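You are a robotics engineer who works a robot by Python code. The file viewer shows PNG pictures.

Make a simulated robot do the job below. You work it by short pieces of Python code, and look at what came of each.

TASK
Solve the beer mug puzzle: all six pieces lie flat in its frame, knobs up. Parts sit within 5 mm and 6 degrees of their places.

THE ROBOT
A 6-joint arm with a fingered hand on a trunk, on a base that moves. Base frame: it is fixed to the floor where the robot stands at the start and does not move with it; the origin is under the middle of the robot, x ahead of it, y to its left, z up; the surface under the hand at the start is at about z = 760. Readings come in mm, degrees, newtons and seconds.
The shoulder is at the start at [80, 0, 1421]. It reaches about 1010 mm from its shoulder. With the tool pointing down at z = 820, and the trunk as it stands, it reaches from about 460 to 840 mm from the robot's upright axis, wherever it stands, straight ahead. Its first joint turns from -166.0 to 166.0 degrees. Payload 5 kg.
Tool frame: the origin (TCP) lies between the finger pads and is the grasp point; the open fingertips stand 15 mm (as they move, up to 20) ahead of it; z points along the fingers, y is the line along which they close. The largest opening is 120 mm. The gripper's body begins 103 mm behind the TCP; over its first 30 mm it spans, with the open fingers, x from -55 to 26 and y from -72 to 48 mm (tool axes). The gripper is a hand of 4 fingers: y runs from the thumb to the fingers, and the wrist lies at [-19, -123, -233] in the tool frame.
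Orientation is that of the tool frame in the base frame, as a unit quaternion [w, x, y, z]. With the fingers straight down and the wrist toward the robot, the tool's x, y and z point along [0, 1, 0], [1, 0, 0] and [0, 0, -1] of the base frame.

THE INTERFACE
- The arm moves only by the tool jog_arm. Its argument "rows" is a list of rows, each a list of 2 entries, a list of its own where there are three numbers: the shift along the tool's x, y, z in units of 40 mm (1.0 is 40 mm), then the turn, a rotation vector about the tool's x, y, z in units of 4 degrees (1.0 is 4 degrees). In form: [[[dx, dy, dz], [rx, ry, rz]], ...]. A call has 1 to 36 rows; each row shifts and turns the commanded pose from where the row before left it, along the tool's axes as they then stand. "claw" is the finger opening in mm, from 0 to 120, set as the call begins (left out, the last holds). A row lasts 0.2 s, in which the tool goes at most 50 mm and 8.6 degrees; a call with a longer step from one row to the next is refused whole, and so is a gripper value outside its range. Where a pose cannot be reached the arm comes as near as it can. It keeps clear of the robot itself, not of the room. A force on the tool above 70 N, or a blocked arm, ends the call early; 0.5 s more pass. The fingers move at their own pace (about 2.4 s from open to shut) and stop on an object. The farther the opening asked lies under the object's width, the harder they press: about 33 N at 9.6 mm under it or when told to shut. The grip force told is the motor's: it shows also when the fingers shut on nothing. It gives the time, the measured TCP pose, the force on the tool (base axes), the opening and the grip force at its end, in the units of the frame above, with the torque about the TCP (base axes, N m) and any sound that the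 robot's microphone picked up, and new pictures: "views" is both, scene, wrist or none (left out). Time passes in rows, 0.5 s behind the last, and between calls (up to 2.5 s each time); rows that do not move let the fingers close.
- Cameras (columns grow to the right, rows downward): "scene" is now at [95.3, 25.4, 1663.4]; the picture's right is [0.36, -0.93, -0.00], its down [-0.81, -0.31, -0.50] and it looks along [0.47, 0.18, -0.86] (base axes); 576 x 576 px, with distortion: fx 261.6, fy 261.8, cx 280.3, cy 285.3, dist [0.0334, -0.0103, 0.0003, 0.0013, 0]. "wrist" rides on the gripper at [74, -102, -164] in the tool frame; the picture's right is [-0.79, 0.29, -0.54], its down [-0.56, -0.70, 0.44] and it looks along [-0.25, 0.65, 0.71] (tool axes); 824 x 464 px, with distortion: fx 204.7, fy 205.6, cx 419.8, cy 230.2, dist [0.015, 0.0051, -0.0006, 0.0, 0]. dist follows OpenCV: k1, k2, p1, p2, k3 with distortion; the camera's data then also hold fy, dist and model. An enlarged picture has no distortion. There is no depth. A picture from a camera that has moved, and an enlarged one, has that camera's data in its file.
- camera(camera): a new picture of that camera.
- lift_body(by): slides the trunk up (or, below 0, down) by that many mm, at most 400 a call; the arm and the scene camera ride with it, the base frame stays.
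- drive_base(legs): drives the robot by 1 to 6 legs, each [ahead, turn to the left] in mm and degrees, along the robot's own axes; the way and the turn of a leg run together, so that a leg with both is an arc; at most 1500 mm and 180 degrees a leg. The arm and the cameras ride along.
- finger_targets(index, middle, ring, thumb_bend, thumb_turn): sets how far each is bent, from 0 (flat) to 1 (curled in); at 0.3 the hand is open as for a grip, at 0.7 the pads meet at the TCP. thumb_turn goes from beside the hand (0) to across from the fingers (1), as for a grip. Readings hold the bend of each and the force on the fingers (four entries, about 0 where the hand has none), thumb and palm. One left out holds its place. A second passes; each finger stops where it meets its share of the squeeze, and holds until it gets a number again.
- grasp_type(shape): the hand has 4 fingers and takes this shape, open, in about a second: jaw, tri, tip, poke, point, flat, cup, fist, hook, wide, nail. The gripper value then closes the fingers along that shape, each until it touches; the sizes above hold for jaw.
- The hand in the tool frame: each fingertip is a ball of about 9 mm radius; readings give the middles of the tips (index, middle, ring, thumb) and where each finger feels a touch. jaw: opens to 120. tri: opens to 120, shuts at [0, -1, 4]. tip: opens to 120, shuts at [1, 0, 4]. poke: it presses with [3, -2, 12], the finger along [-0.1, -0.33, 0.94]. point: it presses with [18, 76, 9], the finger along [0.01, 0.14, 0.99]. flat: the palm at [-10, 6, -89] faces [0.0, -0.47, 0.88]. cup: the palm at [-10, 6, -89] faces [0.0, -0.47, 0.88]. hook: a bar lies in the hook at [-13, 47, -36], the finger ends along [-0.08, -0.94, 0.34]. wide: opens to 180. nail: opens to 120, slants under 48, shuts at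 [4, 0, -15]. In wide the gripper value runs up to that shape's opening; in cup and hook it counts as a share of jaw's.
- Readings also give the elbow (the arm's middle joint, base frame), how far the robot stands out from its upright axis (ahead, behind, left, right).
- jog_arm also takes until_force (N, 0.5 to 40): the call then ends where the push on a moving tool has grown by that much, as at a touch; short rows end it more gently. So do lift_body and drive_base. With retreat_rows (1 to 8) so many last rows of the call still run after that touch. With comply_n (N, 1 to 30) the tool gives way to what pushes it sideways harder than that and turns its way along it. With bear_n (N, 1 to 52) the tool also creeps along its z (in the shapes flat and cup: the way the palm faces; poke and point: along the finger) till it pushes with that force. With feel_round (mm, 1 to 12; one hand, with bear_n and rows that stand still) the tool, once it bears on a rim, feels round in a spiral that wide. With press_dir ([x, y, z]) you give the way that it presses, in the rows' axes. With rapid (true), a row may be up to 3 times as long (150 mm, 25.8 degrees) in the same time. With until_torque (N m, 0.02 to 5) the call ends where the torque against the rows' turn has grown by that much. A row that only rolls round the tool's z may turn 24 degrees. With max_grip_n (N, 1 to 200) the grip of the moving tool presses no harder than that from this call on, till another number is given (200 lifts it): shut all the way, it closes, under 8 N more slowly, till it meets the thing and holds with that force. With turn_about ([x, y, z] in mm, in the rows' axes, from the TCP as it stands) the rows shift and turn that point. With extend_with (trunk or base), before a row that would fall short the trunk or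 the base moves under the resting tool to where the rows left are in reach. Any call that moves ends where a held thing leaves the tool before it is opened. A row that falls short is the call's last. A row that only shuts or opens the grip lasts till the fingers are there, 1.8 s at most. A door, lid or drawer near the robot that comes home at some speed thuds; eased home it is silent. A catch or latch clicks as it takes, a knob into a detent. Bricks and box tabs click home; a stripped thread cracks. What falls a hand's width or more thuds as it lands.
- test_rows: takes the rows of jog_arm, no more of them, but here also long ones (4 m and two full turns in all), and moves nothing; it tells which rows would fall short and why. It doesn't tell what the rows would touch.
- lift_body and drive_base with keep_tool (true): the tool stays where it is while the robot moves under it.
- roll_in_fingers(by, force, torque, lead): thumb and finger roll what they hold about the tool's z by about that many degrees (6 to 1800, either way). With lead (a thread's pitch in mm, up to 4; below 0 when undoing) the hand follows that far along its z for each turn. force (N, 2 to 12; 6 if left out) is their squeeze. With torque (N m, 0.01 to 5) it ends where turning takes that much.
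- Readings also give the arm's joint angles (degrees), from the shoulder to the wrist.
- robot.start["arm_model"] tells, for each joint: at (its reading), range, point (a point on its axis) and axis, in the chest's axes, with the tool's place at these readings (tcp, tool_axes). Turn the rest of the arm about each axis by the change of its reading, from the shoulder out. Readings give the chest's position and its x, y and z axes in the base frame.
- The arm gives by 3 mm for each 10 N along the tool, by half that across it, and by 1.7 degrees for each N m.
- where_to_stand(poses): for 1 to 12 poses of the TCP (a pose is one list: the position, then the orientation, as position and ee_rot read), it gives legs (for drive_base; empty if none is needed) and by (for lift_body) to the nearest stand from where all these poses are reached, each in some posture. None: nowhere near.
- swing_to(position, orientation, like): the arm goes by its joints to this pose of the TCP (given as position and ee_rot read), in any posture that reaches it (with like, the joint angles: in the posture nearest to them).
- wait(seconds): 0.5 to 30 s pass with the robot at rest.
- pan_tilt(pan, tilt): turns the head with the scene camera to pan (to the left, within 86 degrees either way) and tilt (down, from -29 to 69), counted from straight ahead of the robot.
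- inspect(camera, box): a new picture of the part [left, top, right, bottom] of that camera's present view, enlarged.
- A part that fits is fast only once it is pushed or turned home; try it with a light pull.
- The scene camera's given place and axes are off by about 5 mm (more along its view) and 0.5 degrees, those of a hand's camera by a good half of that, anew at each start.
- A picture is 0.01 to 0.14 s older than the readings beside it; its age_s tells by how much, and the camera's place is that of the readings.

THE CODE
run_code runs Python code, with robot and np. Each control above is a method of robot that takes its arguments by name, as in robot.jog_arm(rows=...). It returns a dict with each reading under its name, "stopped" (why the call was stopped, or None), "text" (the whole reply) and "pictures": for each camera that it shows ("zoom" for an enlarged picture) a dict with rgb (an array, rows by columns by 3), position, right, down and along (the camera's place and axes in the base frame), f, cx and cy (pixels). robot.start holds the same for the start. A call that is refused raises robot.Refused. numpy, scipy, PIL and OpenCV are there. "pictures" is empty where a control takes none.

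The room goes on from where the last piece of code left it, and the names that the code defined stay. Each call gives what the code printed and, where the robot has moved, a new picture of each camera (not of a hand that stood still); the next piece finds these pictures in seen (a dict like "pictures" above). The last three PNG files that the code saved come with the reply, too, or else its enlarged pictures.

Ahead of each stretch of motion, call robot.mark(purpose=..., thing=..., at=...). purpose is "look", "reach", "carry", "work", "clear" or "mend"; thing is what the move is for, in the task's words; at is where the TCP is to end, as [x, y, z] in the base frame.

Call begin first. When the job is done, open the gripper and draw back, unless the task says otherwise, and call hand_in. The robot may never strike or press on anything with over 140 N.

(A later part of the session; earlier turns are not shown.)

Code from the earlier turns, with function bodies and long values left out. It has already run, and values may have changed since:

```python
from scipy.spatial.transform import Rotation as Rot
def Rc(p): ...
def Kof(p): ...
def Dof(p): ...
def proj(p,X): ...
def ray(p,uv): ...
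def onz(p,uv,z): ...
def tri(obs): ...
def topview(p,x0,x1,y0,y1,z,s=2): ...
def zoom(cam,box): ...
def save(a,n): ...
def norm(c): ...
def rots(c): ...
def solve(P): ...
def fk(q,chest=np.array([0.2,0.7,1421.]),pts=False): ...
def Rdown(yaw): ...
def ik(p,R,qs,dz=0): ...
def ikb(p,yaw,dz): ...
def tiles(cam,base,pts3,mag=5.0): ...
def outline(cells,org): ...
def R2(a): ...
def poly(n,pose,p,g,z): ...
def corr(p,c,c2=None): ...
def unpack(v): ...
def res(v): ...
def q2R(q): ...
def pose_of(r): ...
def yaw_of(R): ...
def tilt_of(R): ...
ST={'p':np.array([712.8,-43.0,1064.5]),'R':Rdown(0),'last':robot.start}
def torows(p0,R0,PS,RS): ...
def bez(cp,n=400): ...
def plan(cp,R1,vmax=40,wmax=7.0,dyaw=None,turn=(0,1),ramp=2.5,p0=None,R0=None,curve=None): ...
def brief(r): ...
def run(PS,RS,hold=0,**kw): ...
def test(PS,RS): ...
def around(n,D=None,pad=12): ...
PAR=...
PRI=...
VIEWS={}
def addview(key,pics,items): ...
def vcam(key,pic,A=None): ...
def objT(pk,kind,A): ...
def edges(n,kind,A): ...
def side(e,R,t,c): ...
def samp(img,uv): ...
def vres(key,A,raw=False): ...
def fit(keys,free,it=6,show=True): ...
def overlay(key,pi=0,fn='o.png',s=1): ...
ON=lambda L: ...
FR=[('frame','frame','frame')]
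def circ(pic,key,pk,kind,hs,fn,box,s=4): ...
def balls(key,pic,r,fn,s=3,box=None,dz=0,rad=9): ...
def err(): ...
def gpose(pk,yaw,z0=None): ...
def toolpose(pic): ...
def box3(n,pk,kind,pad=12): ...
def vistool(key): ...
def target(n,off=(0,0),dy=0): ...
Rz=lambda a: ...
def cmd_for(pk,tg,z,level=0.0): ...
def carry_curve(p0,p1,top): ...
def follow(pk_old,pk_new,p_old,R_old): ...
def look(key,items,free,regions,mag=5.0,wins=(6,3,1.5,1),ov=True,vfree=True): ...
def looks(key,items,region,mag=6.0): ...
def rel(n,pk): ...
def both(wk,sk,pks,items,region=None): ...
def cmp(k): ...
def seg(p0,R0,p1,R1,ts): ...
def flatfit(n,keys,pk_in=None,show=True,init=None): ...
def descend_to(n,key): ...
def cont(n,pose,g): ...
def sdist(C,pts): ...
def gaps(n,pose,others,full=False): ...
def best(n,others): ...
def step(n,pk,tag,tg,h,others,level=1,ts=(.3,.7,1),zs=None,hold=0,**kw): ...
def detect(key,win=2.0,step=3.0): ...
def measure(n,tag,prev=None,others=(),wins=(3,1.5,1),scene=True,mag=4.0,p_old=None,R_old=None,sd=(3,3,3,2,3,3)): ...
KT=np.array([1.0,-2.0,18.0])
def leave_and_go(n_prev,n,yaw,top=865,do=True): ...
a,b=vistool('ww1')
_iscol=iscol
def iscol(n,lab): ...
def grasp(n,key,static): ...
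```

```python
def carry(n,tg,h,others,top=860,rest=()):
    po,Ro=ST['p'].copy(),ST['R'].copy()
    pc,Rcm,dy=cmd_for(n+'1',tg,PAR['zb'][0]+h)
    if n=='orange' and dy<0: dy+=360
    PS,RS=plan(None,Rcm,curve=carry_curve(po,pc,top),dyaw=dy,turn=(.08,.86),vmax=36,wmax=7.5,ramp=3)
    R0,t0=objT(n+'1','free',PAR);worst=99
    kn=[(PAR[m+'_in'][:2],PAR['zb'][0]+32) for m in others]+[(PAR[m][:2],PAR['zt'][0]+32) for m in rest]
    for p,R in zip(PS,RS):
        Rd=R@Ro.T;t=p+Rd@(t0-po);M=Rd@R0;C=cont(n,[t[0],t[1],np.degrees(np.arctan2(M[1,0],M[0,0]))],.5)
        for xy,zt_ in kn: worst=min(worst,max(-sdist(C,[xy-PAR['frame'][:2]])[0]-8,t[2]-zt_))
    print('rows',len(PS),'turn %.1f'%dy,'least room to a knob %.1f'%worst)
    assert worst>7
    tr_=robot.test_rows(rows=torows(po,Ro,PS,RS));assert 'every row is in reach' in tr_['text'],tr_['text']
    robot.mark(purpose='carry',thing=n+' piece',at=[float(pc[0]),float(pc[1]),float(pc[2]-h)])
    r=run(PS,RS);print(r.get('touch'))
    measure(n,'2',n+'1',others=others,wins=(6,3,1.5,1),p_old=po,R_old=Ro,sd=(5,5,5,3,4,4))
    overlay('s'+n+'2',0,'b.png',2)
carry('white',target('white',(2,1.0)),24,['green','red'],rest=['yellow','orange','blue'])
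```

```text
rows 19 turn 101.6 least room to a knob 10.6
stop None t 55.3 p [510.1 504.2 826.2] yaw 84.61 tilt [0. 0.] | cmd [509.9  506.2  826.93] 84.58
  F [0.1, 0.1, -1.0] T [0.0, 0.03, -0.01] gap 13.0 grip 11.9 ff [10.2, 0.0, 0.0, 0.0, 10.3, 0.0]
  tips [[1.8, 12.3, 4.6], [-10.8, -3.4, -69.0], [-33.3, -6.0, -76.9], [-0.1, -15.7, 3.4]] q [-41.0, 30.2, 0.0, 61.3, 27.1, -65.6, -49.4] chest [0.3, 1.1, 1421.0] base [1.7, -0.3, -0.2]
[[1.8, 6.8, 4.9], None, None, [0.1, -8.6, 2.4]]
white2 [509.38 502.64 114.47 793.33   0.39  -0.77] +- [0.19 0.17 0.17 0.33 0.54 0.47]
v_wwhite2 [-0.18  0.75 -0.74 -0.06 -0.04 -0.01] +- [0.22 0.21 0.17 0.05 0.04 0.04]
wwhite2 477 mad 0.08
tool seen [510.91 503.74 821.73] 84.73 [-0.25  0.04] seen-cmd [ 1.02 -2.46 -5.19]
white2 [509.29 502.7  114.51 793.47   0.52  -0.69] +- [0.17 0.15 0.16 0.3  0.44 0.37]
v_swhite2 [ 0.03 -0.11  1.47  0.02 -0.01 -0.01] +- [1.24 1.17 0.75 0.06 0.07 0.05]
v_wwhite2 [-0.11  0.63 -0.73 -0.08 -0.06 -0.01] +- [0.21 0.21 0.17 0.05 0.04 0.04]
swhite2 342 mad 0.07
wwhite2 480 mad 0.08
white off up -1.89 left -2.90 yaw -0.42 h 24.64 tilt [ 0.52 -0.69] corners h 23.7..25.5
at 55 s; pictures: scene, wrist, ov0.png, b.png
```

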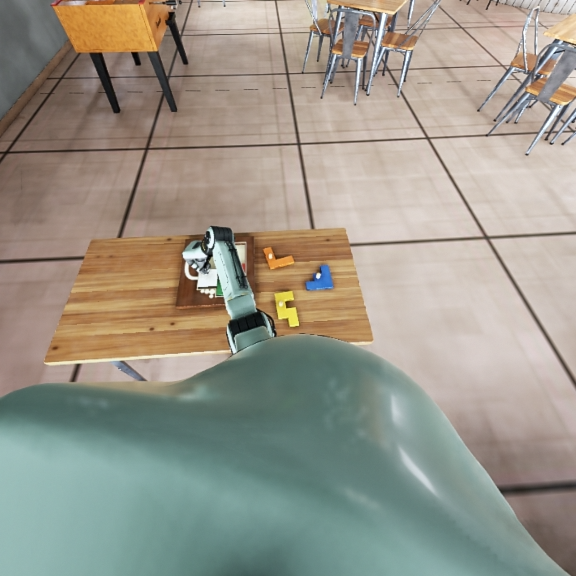

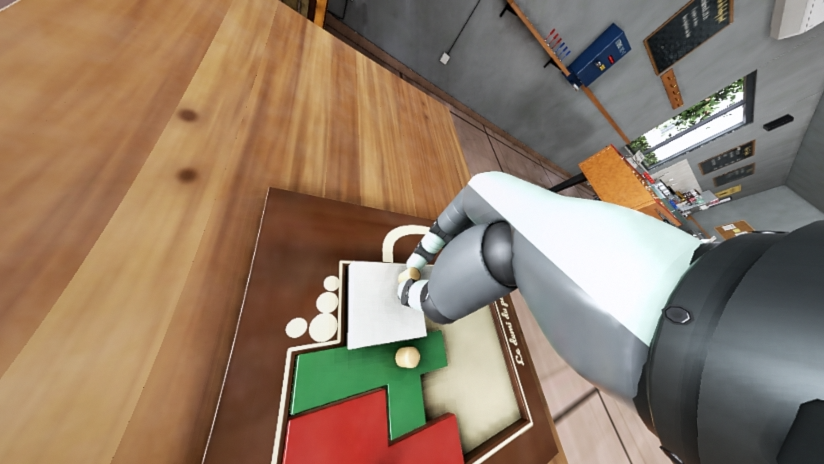

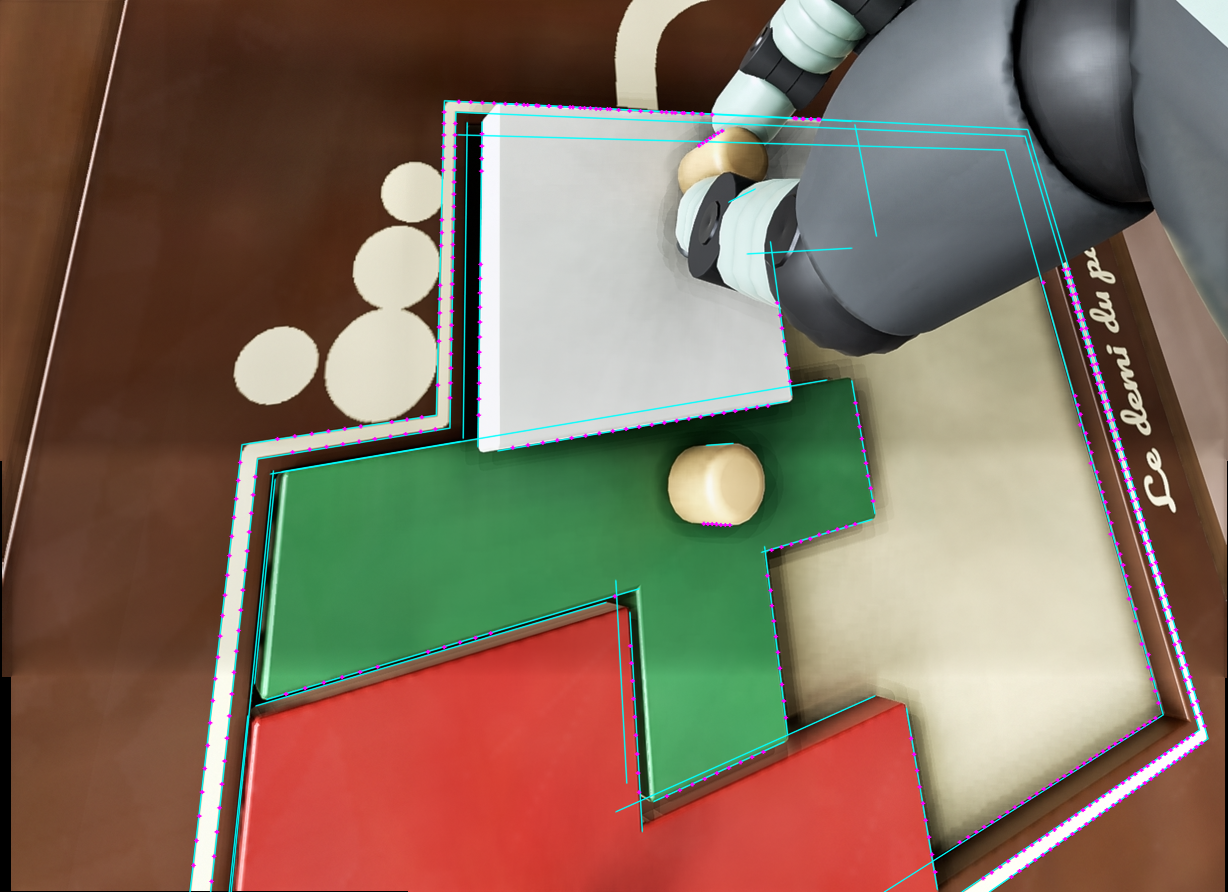

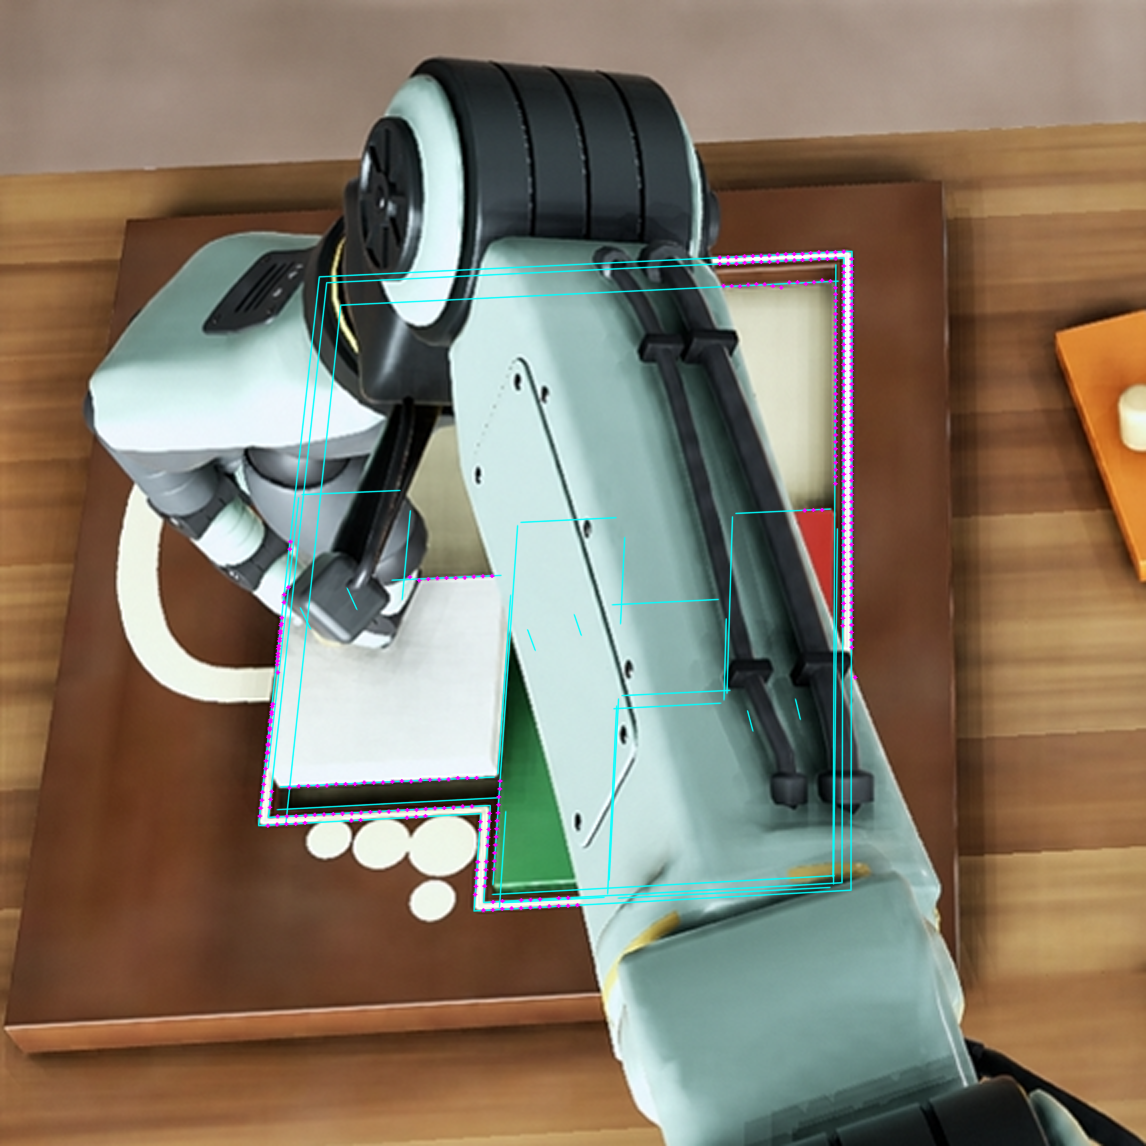

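```python
def cmd_for(pk,tg,z,level=0.0,tilt=(0,0)):
    """tilt: wanted tilt about the frame's (up, left) axes"""
    v=PAR[pk];dy=(tg[2]-v[2]+180)%360-180
    Rd=Rot.from_rotvec(np.radians(np.r_[R2(PAR['frame'][2])@np.array(tilt,float),0])).as_matrix()@Rz(dy)@Rot.from_rotvec(-level*np.radians([v[4],v[5],0])).as_matrix()
    return np.r_[tg[:2],z]+Rd@(ST['p']-np.r_[v[:2],v[3]]),Rd@ST['R'],dy
def step(n,pk,tag,tg,h,others,level=1,ts=(.3,.7,1),zs=None,hold=0,tilt=(0,0),sd=(2,2,2,1.5,1.5,1.5),**kw):
    po,Ro=ST['p'].copy(),ST['R'].copy()
    pb,Rb,dy=cmd_for(pk,tg,PAR['zb'][0]+h,level=level,tilt=tilt);print('move',pb-po,'turn %.2f'%dy)
    A,B=seg(po,Ro,pb,Rb,list(ts))
    if zs is not None:
        for a,t in zip(A,zs):a[2]=po[2]+(pb[2]-po[2])*t
    r=run(A,B,hold=hold,**kw);print(r.get('touch'))
    k=measure(n,tag,pk,others=others,p_old=po,R_old=Ro,sd=sd);print(gaps(n,PAR[k],others));return k
step('white','white2','3',target('white',(2,1.2)),11.0,['green','red'],ts=(.3,.75,1,1,1),zs=(.12,.35,.62,.86,1),tilt=(1.5,0))
```

```text
move [  2.54   4.87 -13.62] turn 0.42
stop None t 56.5 p [513.5 509.5 812.2] yaw 85.06 tilt [0.86 1.22] | cmd [512.44 511.07 813.31] 84.99
  F [-0.3, 0.2, -0.7] T [0.04, -0.01, 0.01] gap 13.0 grip 11.6 ff [10.2, 0.1, 0.0, 0.1, 10.2, 0.0]
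  tips [[1.8, 12.3, 4.6], [-10.8, -3.4, -69.0], [-33.3, -6.0, -76.9], [-0.1, -15.7, 3.4]] q [-40.6, 32.2, 0.0, 55.4, 29.8, -62.7, -52.1] chest [0.2, 0.9, 1421.0] base [1.7, -0.3, -0.2]
[[2.0, 6.7, 4.7], None, None, [0.9, -8.3, 3.0]]
white3 [512.05 508.53 114.84 780.94   1.37   0.8 ] +- [0.18 0.16 0.17 0.32 0.5  0.45]
v_wwhite3 [ 1.53 -0.05 -0.74 -0.13 -0.06  0.07] +- [0.19 0.18 0.15 0.05 0.04 0.04]
wwhite3 451 mad 0.08
tool seen [514.37 509.26 808.69] 85.08 [0.65 1.21] seen-cmd [ 1.93 -1.81 -4.62]
white3 [512.05 508.62 114.83 781.05   1.74   0.65] +- [0.16 0.14 0.16 0.3  0.42 0.36]
v_swhite3 [-0.01 -0.11  1.59  0.01 -0.   -0.01] +- [1.24 1.18 0.74 0.06 0.07 0.05]
v_wwhite3 [ 1.54 -0.08 -0.75 -0.13 -0.07  0.07] +- [0.19 0.18 0.15 0.05 0.04 0.04]
swhite3 332 mad 0.11
wwhite3 452 mad 0.07
white off up 3.11 left 1.31 yaw -0.10 h 12.21 tilt [1.74 0.65] corners h 10.3..12.9
{'wall': -0.4, 'green': 1.48, 'red': 38.83}
at 57 s; pictures: scene, wrist, ov0.png
```

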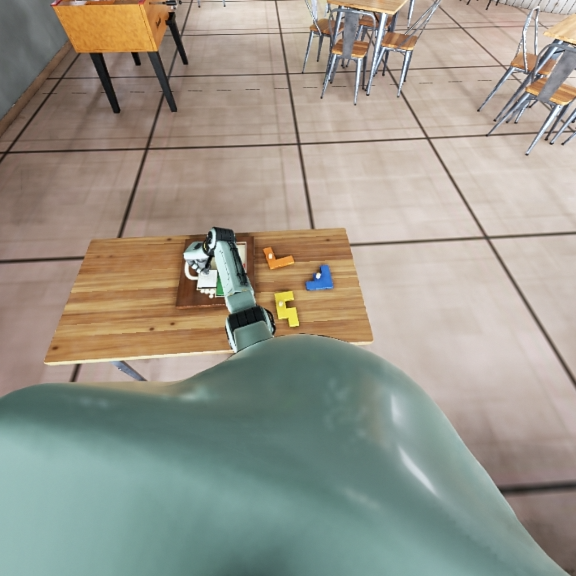

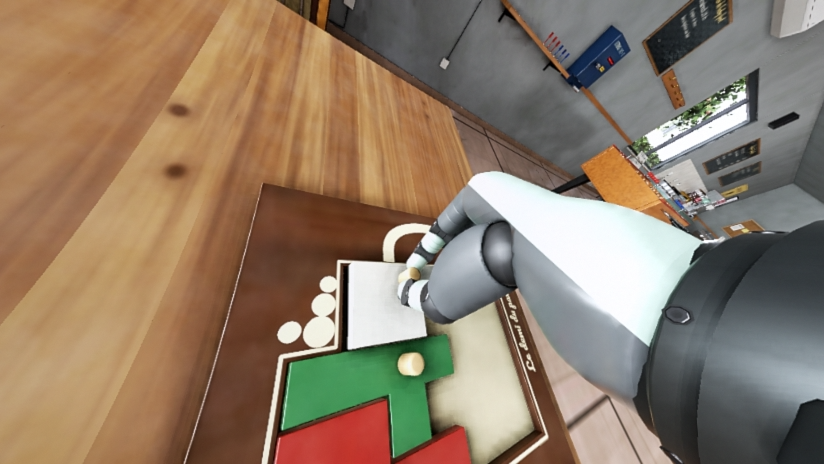

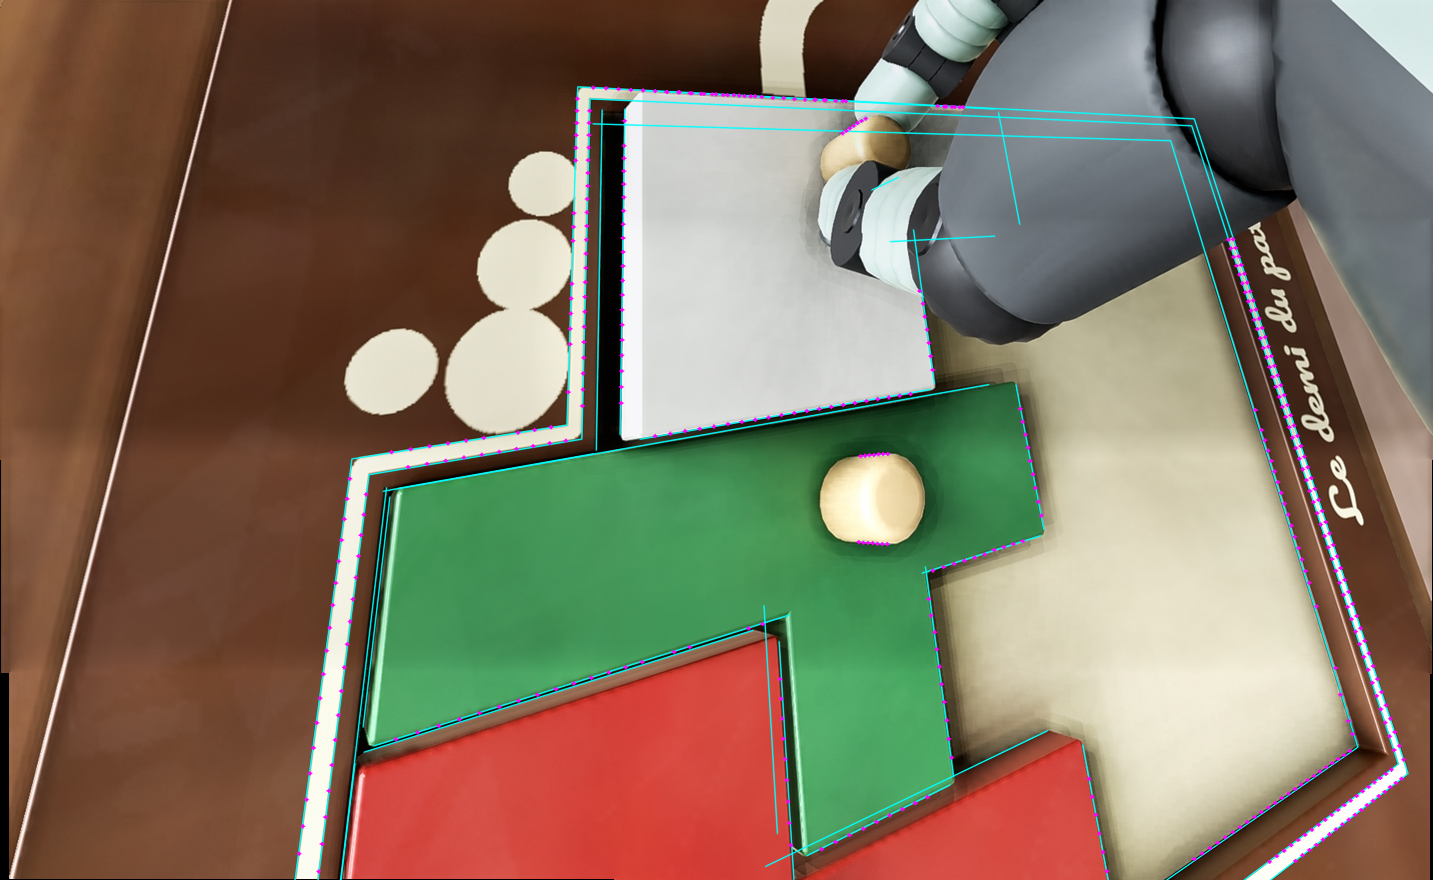

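```python
def ways(n,pk,tag,L,others,sd=(1.5,1.5,1.5,1,1,1),**kw):
    """L: (up, left, yaw, height, levelled share, tilt) per row"""
    po,Ro=ST['p'].copy(),ST['R'].copy();A=[];B=[]
    for w in L:
        p,R,_=cmd_for(pk,target(n,w[:2],w[2]),PAR['zb'][0]+w[3],level=w[4],tilt=w[5] if len(w)>5 else (0,0));A.append(p);B.append(R)
    r=run(A,B,**kw);print(r.get('touch'))
    k=measure(n,tag,pk,others=others,p_old=po,R_old=Ro,sd=sd,wins=(2.5,1.5,1))
    ks=['w'+k,'s'+k]
    for m in others:PRI[m+'_in']=(PAR[m+'_in'].copy(),np.array([.7,.7,.5]))
    for win in(1.5,1):
        for kk in ks:detect(kk,win)
        fit(ks,[k]+[m+'_in' for m in others]+['v_'+kk for kk in ks],show=False)
    rel(n,k)
    for m in others:rel(m,m+'_in')
    print(gaps(n,PAR[k],others));overlay(ks[0],0,'ov0.png');return k
ways('white','white3','4',[(3,1,0,11,0),(2.6,-.2,0,10.6,0),(2.3,-1,0,10.3,0),(2,-1,0,8,0),(1.5,-1,0,5,.4),(1.0,-.7,0,2.5,.8),(.8,-.4,0,1.5,1)],['green','red'],until_force=4)
```

```text
stop None t 58.3 p [510.4 508.2 801.1] yaw 85.07 tilt [-0.66  0.6 ] | cmd [510.68 509.52 802.51] 85.09
  F [0.4, 0.0, 0.4] T [0.02, 0.01, 0.02] gap 13.0 grip 12.2 ff [10.3, 0.0, 0.0, 0.0, 10.5, 0.0]
  tips [[1.8, 12.3, 4.6], [-10.8, -3.4, -69.0], [-33.3, -6.0, -76.9], [-0.1, -15.7, 3.4]] q [-41.2, 32.4, 0.0, 53.8, 28.0, -61.7, -51.8] chest [0.2, 0.8, 1421.0] base [1.7, -0.3, -0.2]
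[[2.4, 7.1, 4.4], None, None, [0.0, -8.4, 2.8]]
white4 [512.51 507.82 114.58 767.25   0.47   1.29] +- [0.2  0.16 0.17 0.33 0.57 0.42]
v_wwhite4 [-0.65 -1.16  1.41 -0.66  0.05 -0.19] +- [0.2  0.23 0.18 0.06 0.04 0.04]
wwhite4 436 mad 0.17
tool seen [512.29 508.44 796.81] 84.86 [-1.43  0.33] seen-cmd [ 1.61 -1.09 -5.7 ]
white4 [512.55 507.84 114.62 767.02   0.44   1.22] +- [0.19 0.15 0.17 0.31 0.56 0.41]
v_swhite4 [ 0.26 -0.52  0.7  -0.01 -0.01 -0.02] +- [1.22 1.17 0.74 0.06 0.06 0.05]
v_wwhite4 [-0.75 -1.24  1.55 -0.69  0.06 -0.22] +- [0.19 0.23 0.18 0.06 0.05 0.04]
swhite4 340 mad 0.16
wwhite4 442 mad 0.17
white off up 3.23 left 0.39 yaw -0.30 h -1.81 tilt [0.44 1.22] corners h -3.0..-0.7
white off up 2.70 left -0.40 yaw -0.06 h -0.42 tilt [0.75 1.88] corners h -2.2..1.4
green off up 0.10 left -0.93 yaw -0.40
red off up -0.81 left -0.51 yaw -0.12
{'wall': 1.34, 'green': 1.24, 'red': 37.14}
at 58 s; pictures: scene, wrist, ov0.png
```

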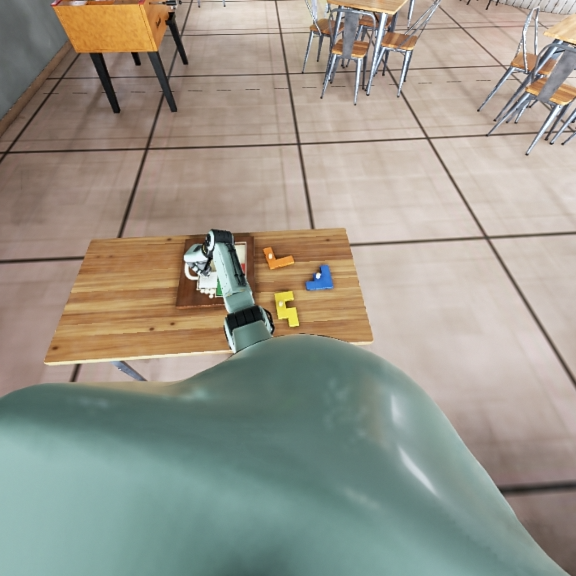

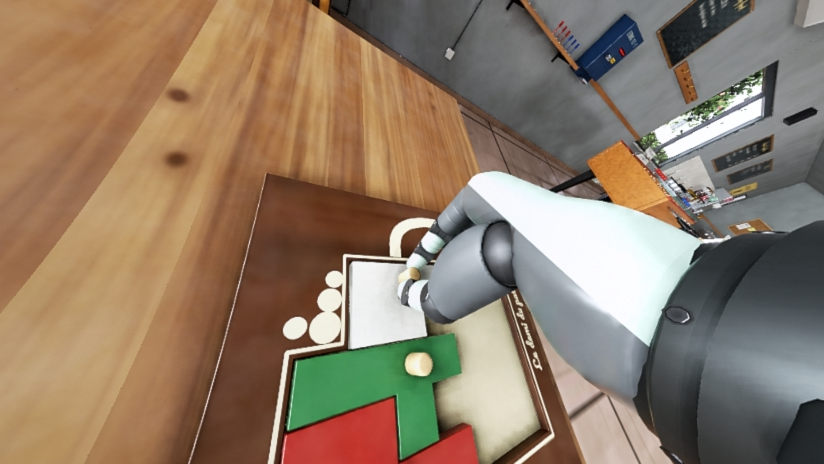

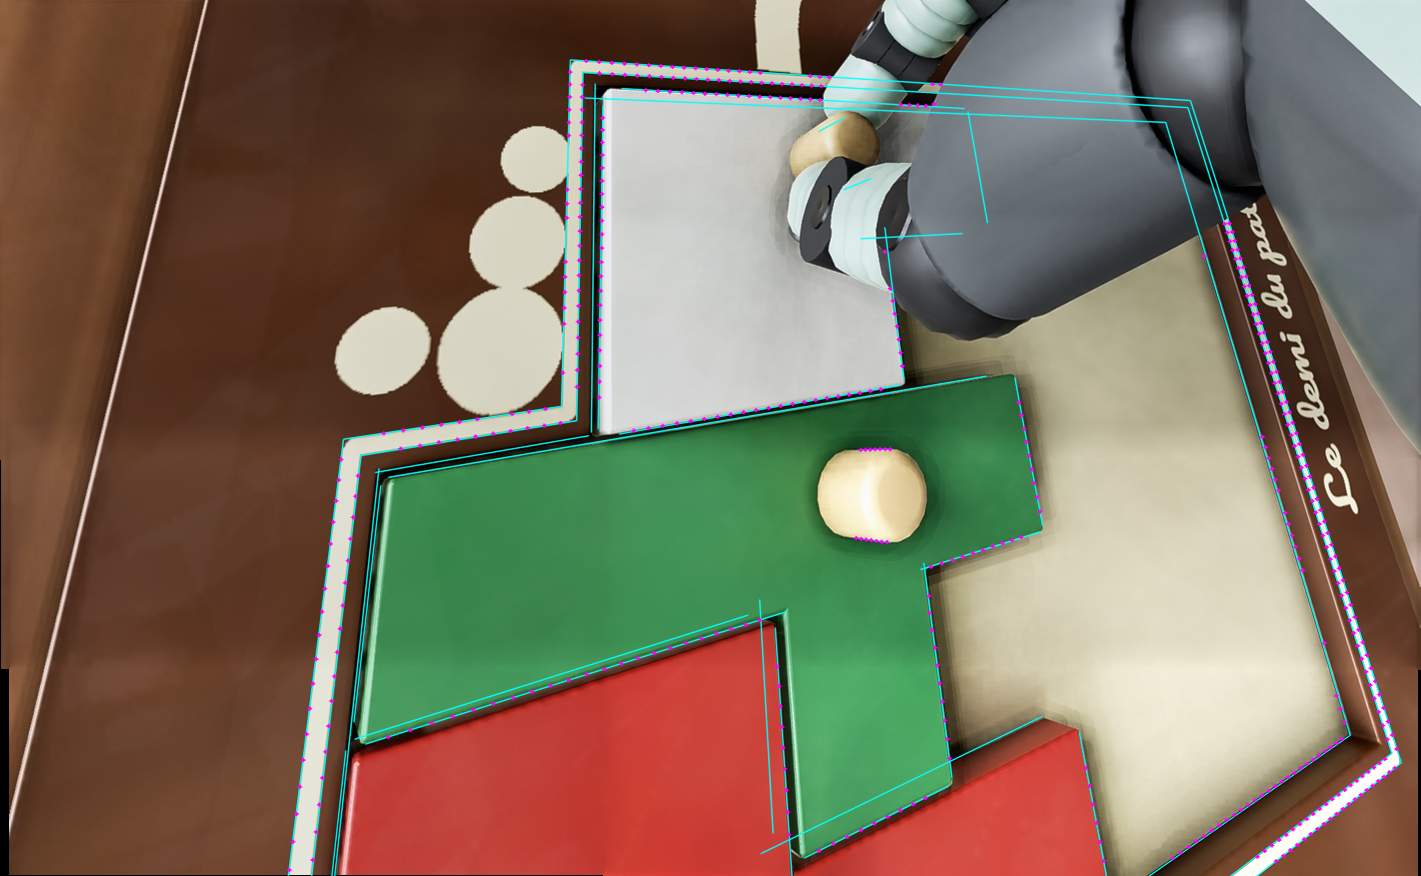

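```python
_detect3=detect
def detect(key,win=2.0,step=3.0):
    _detect3(key,win,step);V=VIEWS[key];keep=[]
    for o in V['obs']:
        if o['id'][0]=='b' and o['kind']=='free' and PAR[o['pk']][3]<PAR['zb'][0]+5 and np.linalg.norm(PAR[o['pk']][:2]-PAR['frame'][:2])<140: continue
        keep.append(o)
    V['obs']=keep
PAR['white4']=PRI['white4'][0].copy();PAR['v_wwhite4'][:]=0
ks=['wwhite4','swhite4']
for win in(2.5,1.5,1,1):
    for kk in ks:detect(kk,win)
    fit(ks,['white4','green_in','red_in']+['v_'+kk for kk in ks],show=False)
rel('white','white4');rel('green','green_in');rel('red','red_in');print(gaps('white',PAR['white4'],['green']),PAR['v_wwhite4'])
a,b=vistool('wwhite4');print(a-ST['p'])
overlay('wwhite4',0,'a.png');overlay('swhite4',0,'b.png',2)
```

```text
white off up 0.33 left -1.13 yaw -0.26 h 1.20 tilt [-1.09 -0.27] corners h 0.6..2.4
green off up 0.08 left -0.93 yaw -0.40
red off up -0.85 left -0.51 yaw -0.14
{'wall': 1.09, 'green': 0.67} [ 0.48  1.52 -0.82 -0.   -0.03  0.09]
[ 1.79 -2.31 -4.28]
at 58 s; pictures: a.png, b.png
```

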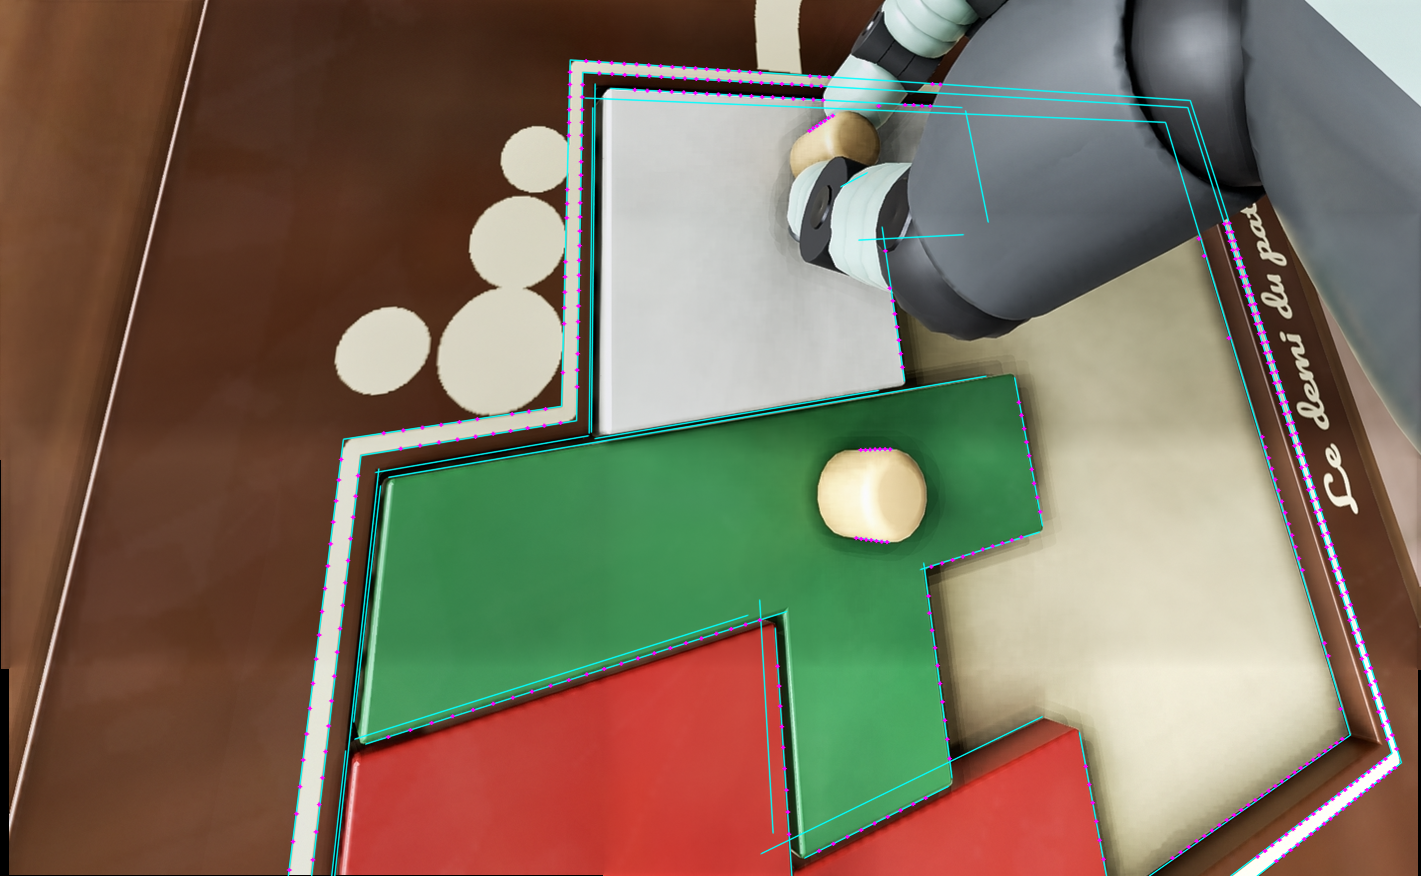

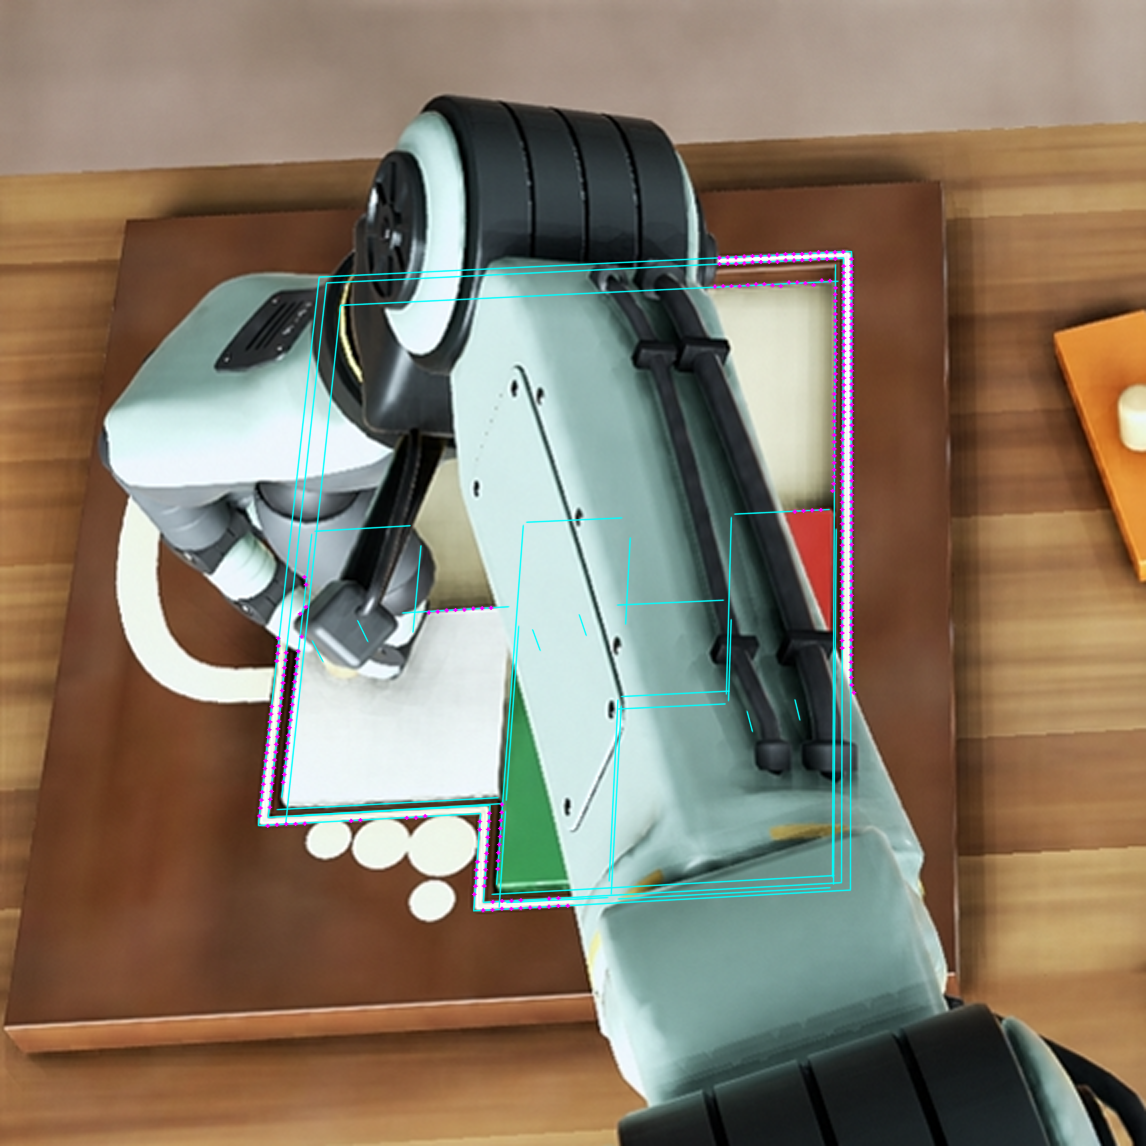

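```python
ways('white','white4','5',[(-.4,.2,0,1.1,0),(-1.1,1.3,0,.6,0),(-1.1,1.3,0,-.3,0)],['green','red'],sd=(1,1,1,.7,.7,.7),max_grip_n=3)
flatfit('white',['wwhite5','swhite5'],init=PAR['white5']);print(gaps('white',PAR['white_in'],['green']))
```

```text
stop None t 59.4 p [507.5 509.7 800.9] yaw 85.53 tilt [-0.89  0.61] | cmd [508.34 511.13 801.01] 85.35
  F [1.5, -1.6, 1.5] T [-0.01, 0.0, -0.01] gap 13.3 grip 4.4 ff [2.4, 0.0, 0.0, 0.0, 3.7, 0.0]
  tips [[1.6, 14.3, 5.4], [-10.8, -3.8, -65.9], [-33.9, -6.1, -74.6], [-0.3, -17.6, 3.2]] q [-41.4, 32.5, 0.0, 53.3, 28.2, -61.6, -52.2] chest [0.2, 0.6, 1421.0] base [1.7, -0.3, -0.2]
[[2.7, 6.2, 5.3], None, None, [1.1, -8.9, 2.9]]
white5 [509.25 506.76 114.94 768.8   -0.34   0.34] +- [0.18 0.17 0.2  0.33 0.45 0.44]
v_wwhite5 [ 0.88  2.21 -1.83 -0.03 -0.02  0.  ] +- [0.16 0.16 0.13 0.05 0.04 0.03]
wwhite5 447 mad 0.07
tool seen [510.41 508.77 797.05] 85.55 [-0.93  0.65] seen-cmd [ 2.06 -2.36 -3.96]
white5 [509.21 506.77 114.95 768.84  -0.29   0.37] +- [0.17 0.16 0.19 0.32 0.43 0.43]
v_swhite5 [ 0.24 -0.29  0.67 -0.   -0.01  0.  ] +- [1.22 1.17 0.76 0.06 0.07 0.05]
v_wwhite5 [ 0.88  2.2  -1.83 -0.04 -0.03  0.  ] +- [0.16 0.16 0.13 0.04 0.04 0.03]
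swhite5 337 mad 0.06
wwhite5 447 mad 0.07
white off up -0.25 left 0.82 yaw 0.03 h 0.01 tilt [-0.29  0.37] corners h -0.5..0.5
white off up -0.25 left 0.82 yaw 0.03 h -0.01 tilt [-0.32  0.38] corners h -0.5..0.6
green off up 0.08 left -0.93 yaw -0.39
red off up -0.83 left -0.51 yaw -0.12
{'wall': 0.16, 'green': 2.36, 'red': 38.27}
white off up -0.12 left 0.82 yaw -0.08
    wwhite5f [(('t', 1), 21, 0.03), (('t', 2), 7, 0.01), (('t', 5), 22, 0.04), (('k', 1), 7, -0.02)]
    swhite5f [(('t', 2), 8, -0.08), (('t', 5), 22, 0.13)]
{'wall': 0.11, 'green': 2.45}
at 59 s; pictures: scene, wrist, ov0.png
```

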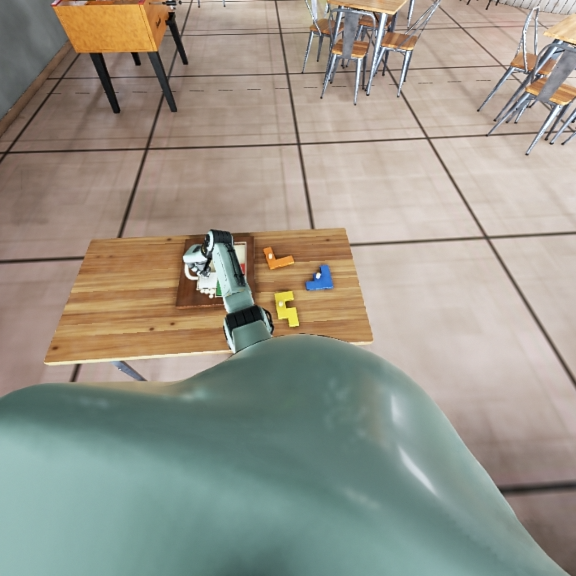

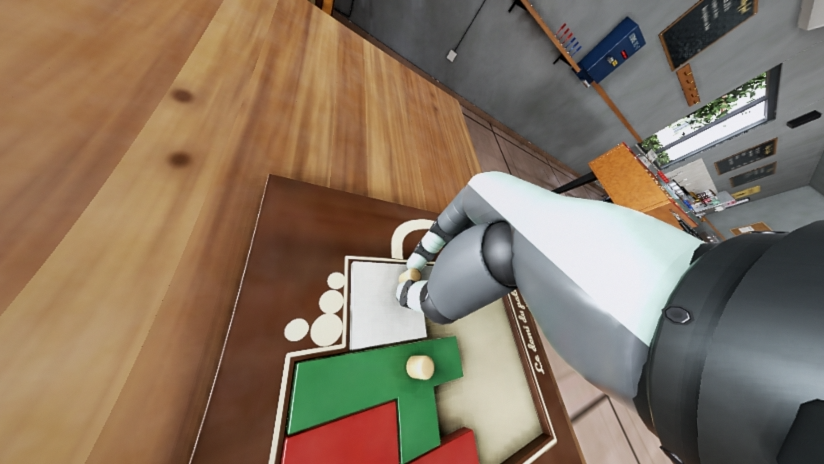

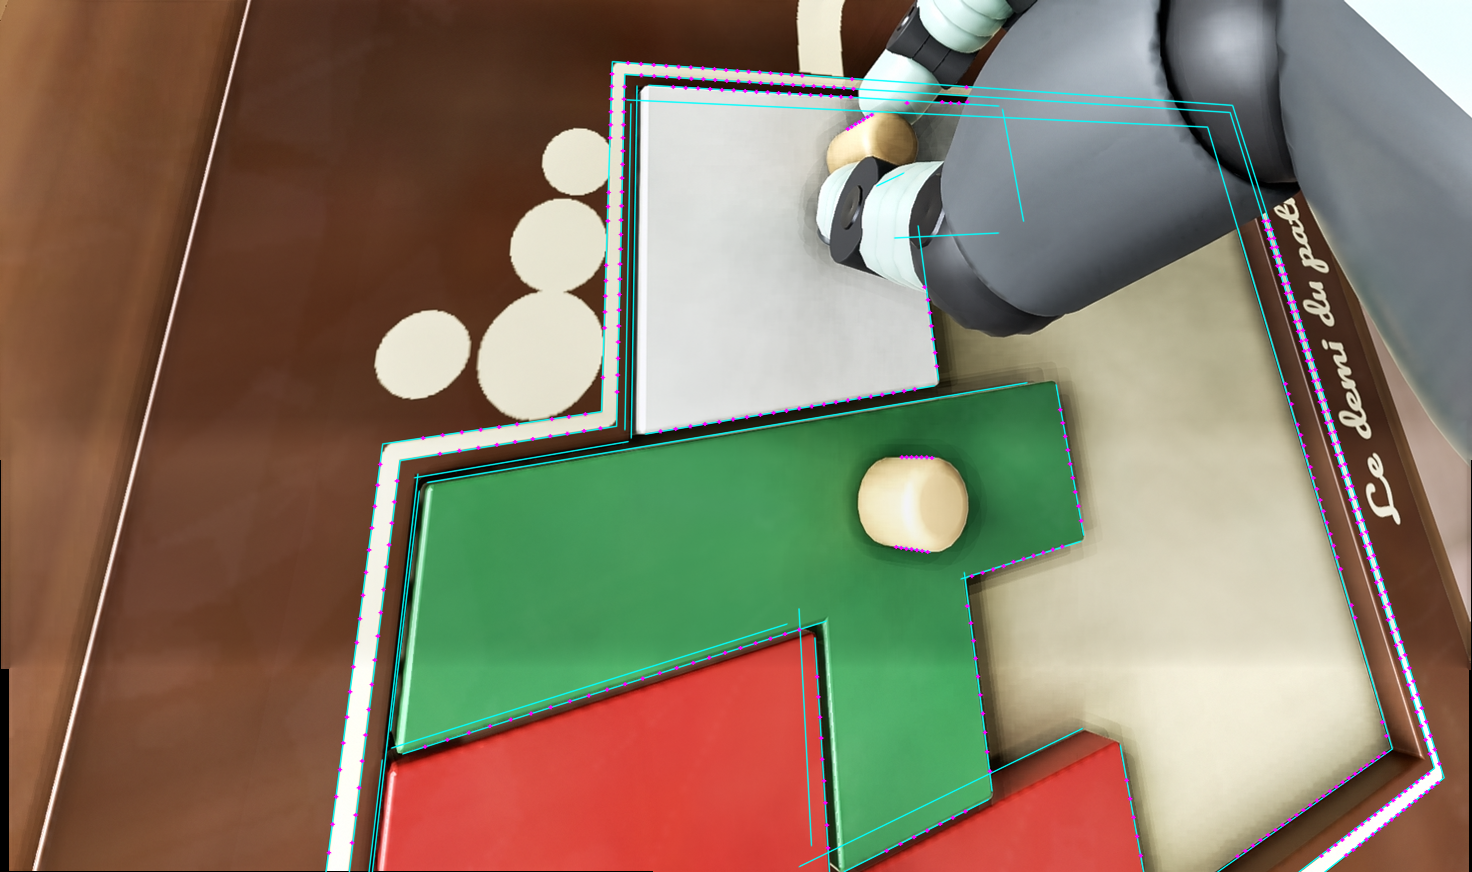

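```python
for y in(-80,-85,-90):
    print(y,ikb(np.r_[PAR['blue'][:2],790],y,0),ikb(np.r_[target('blue')[:2],800],y+88,0))
leave_and_go('white','blue',-85,do=False)
```

```text
-80 (array([-19.3 ,  34.65,   0.  ,  47.42, -36.43, -89.22, 102.17]), np.float64(6.625759910154923e-13)) (array([-46.9 ,  34.1 ,   0.  ,  50.12, -26.81, -56.89,  48.22]), np.float64(4.006247349367785e-13))
-85 (array([-19.25,  37.34,   0.  ,  42.53, -35.67, -90.32, 107.42]), np.float64(2.194040081596742e-13)) (array([-47.77,  35.44,   0.  ,  47.73, -29.72, -58.73,  54.89]), np.float64(3.087844318336072e-11))
-90 (array([-19.12,  40.42,   0.  ,  36.74, -34.65, -90.85, 112.87]), np.float64(6.373177433462429e-13)) (array([-48.58,  37.08,   0.  ,  44.75, -32.26, -60.55,  61.41]), np.float64(9.291212903588611e-13))
28 every row is in reach
fingertips at the last pose, as now bent (base frame): [[683.0, 64.0, 785.0], [669.0, 81.0, 856.0], [647.0, 81.0, 865.0], [678.0, 96.0, 787.0]]
[[508.41 510.96 809.21]
 [512.37 500.92 830.1 ]
 [524.16 471.03 842.9 ]
 [533.72 446.8  847.75]
 [541.76 426.42 850.5 ]
 [548.94 408.22 852.34]]
at 59 s; pictures: scene, wrist
```

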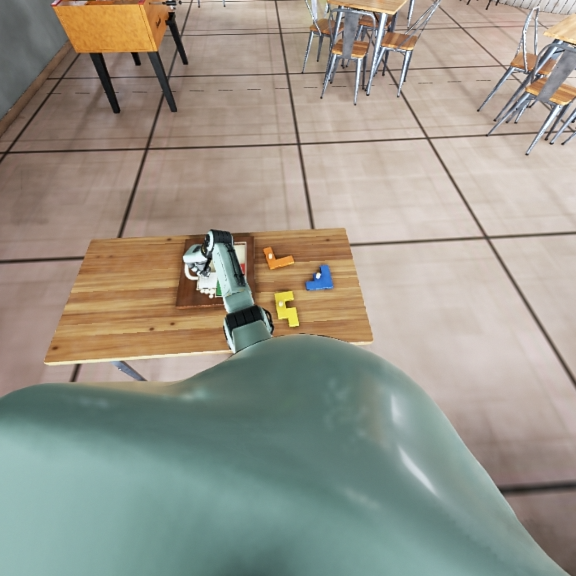

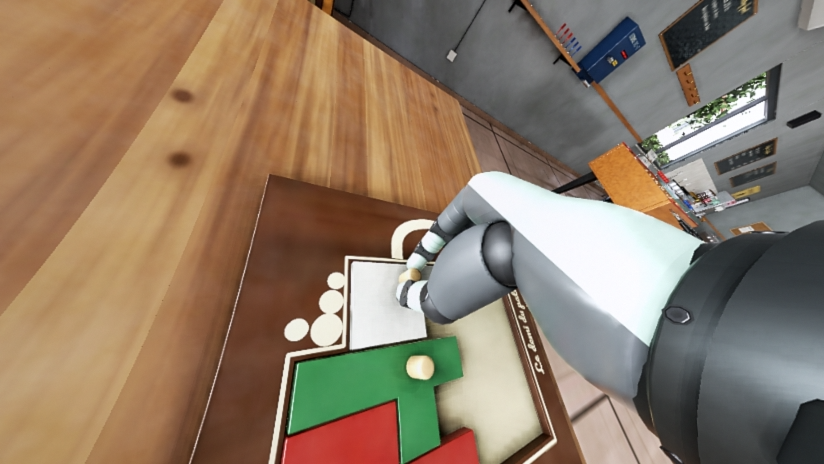

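```python
def leave_curve(po,h,top):
    a=po+[0,0,20]
    return np.r_[np.linspace(po,a,20)[:-1],bez([a,a+[0,0,35],[po[0],po[1],top],[h[0],h[1],top],[h[0],h[1],top-15],h])]
def hover_of(n,yaw): return np.r_[PAR[n][:2],PAR['zt'][0]+12]-Rdown(yaw)@KT+np.array([-2.3,2.3,4.5])+[0,0,26]
def leave_and_go(n_prev,n,yaw,top=865,do=True):
    po=ST['p'].copy();R=Rdown(yaw);h=hover_of(n,yaw)
    PS,RS=plan(None,R,curve=leave_curve(po,h,top),dyaw=yaw-yaw_of(ST['R']),turn=(.07,.94),vmax=42,wmax=8.2,ramp=3)
    print(np.array(PS)[:4]-po)
    tr_=robot.test_rows(rows=torows(po,ST['R'],PS+[h-[0,0,26]],RS+[R]));assert 'every row is in reach' in tr_['text'],tr_['text']
    robot.mark(purpose='clear',thing=n_prev+' piece',at=list(map(float,po+[0,0,30])))
    run([],[],hold=1,claw=30)
    robot.mark(purpose='reach',thing=n+' piece',at=list(map(float,h-[0,0,26])))
    return run(PS,RS)
r=leave_and_go('white','blue',-85)
look('wb1',ON(['blue','yellow']),[],[[box3('blue','blue','table')],[box3('yellow','yellow','table')]],4.0,wins=(4,2,1))
IN=lambda L:[(m,m+'_in','in') for m in L]
def placed(key,L):
    looks(key,FR+IN(L),box3('frame','frame','frame',25));PAR['v_'+key]=PAR['v_s6'].copy()
    for m in L:PRI[m+'_in']=(PAR[m+'_in'].copy(),np.array([.5,.5,.4]))
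    old={m:PAR[m+'_in'].copy() for m in L}
    for win in(1.5,1):
        detect(key,win);fit([key],[m+'_in' for m in L]+['v_'+key],show=False)
    for m in L:rel(m,m+'_in')
    overlay(key,0,'a.png',2);return old
old=placed('sb1',['green','red','white'])
a,b=vistool('wb1');print('knob in tool',b.T@(np.r_[PAR['blue'][:2],PAR['zt'][0]+12]-a))
```

```text
[[  0.     0.     6.94]
 [  0.16  -0.4   27.55]
 [  8.93 -22.62  45.13]
 [ 19.31 -48.9   50.35]]
stop None t 61.1 p [509.9 509.9 799.6] yaw 85.53 tilt [-0.89  0.61] | cmd [508.34 511.13 801.01] 85.35
  F [-0.1, 1.0, 1.1] T [0.01, 0.01, -0.02] gap 29.5 grip 0.0 ff [0.0, 0.0, 0.1, 0.0, 0.0, 0.1]
  tips [[1.1, 24.6, 5.1], [-10.9, -3.6, -58.8], [-32.7, -9.1, -66.7], [0.1, -25.6, 4.2]] q [-41.4, 32.6, 0.0, 53.1, 28.2, -61.5, -52.3] chest [0.2, 0.9, 1421.0] base [1.7, -0.3, -0.2]
stop None t 66.8 p [679.4  79.  816.5] yaw -84.96 tilt [0. 0.] | cmd [678.71  79.81 817.43] -85.00
  F [0.6, 0.1, 0.5] T [-0.01, 0.01, 0.01] gap 29.8 grip 0.1 ff [0.1, 0.0, 0.0, 0.0, 0.0, 0.1]
  tips [[1.1, 24.6, 5.1], [-10.7, -4.0, -55.9], [-32.7, -9.1, -66.7], [0.1, -25.6, 4.2]] q [-19.3, 35.2, 0.0, 51.1, -36.0, -95.4, 103.7] chest [0.2, 0.8, 1421.0] base [1.7, -0.3, -0.2]
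v_wb1 [-1.51  0.76 -2.56  0.01  0.1   0.14] +- [0.66 0.42 0.41 0.11 0.14 0.06]
wb1 85 mad 0.05
tool seen [680.46  77.34 813.01] -84.95 [-0.03 -0.2 ] seen-cmd [ 1.74 -2.47 -4.43]
green off up -0.05 left -0.74 yaw -0.43
red off up -0.37 left -0.21 yaw -0.45
white off up -0.27 left 1.10 yaw 0.01
knob in tool [ 1.42 -2.16 44.08]
at 67 s; pictures: scene, wrist, ov0.png, ov1.png, a.png
```

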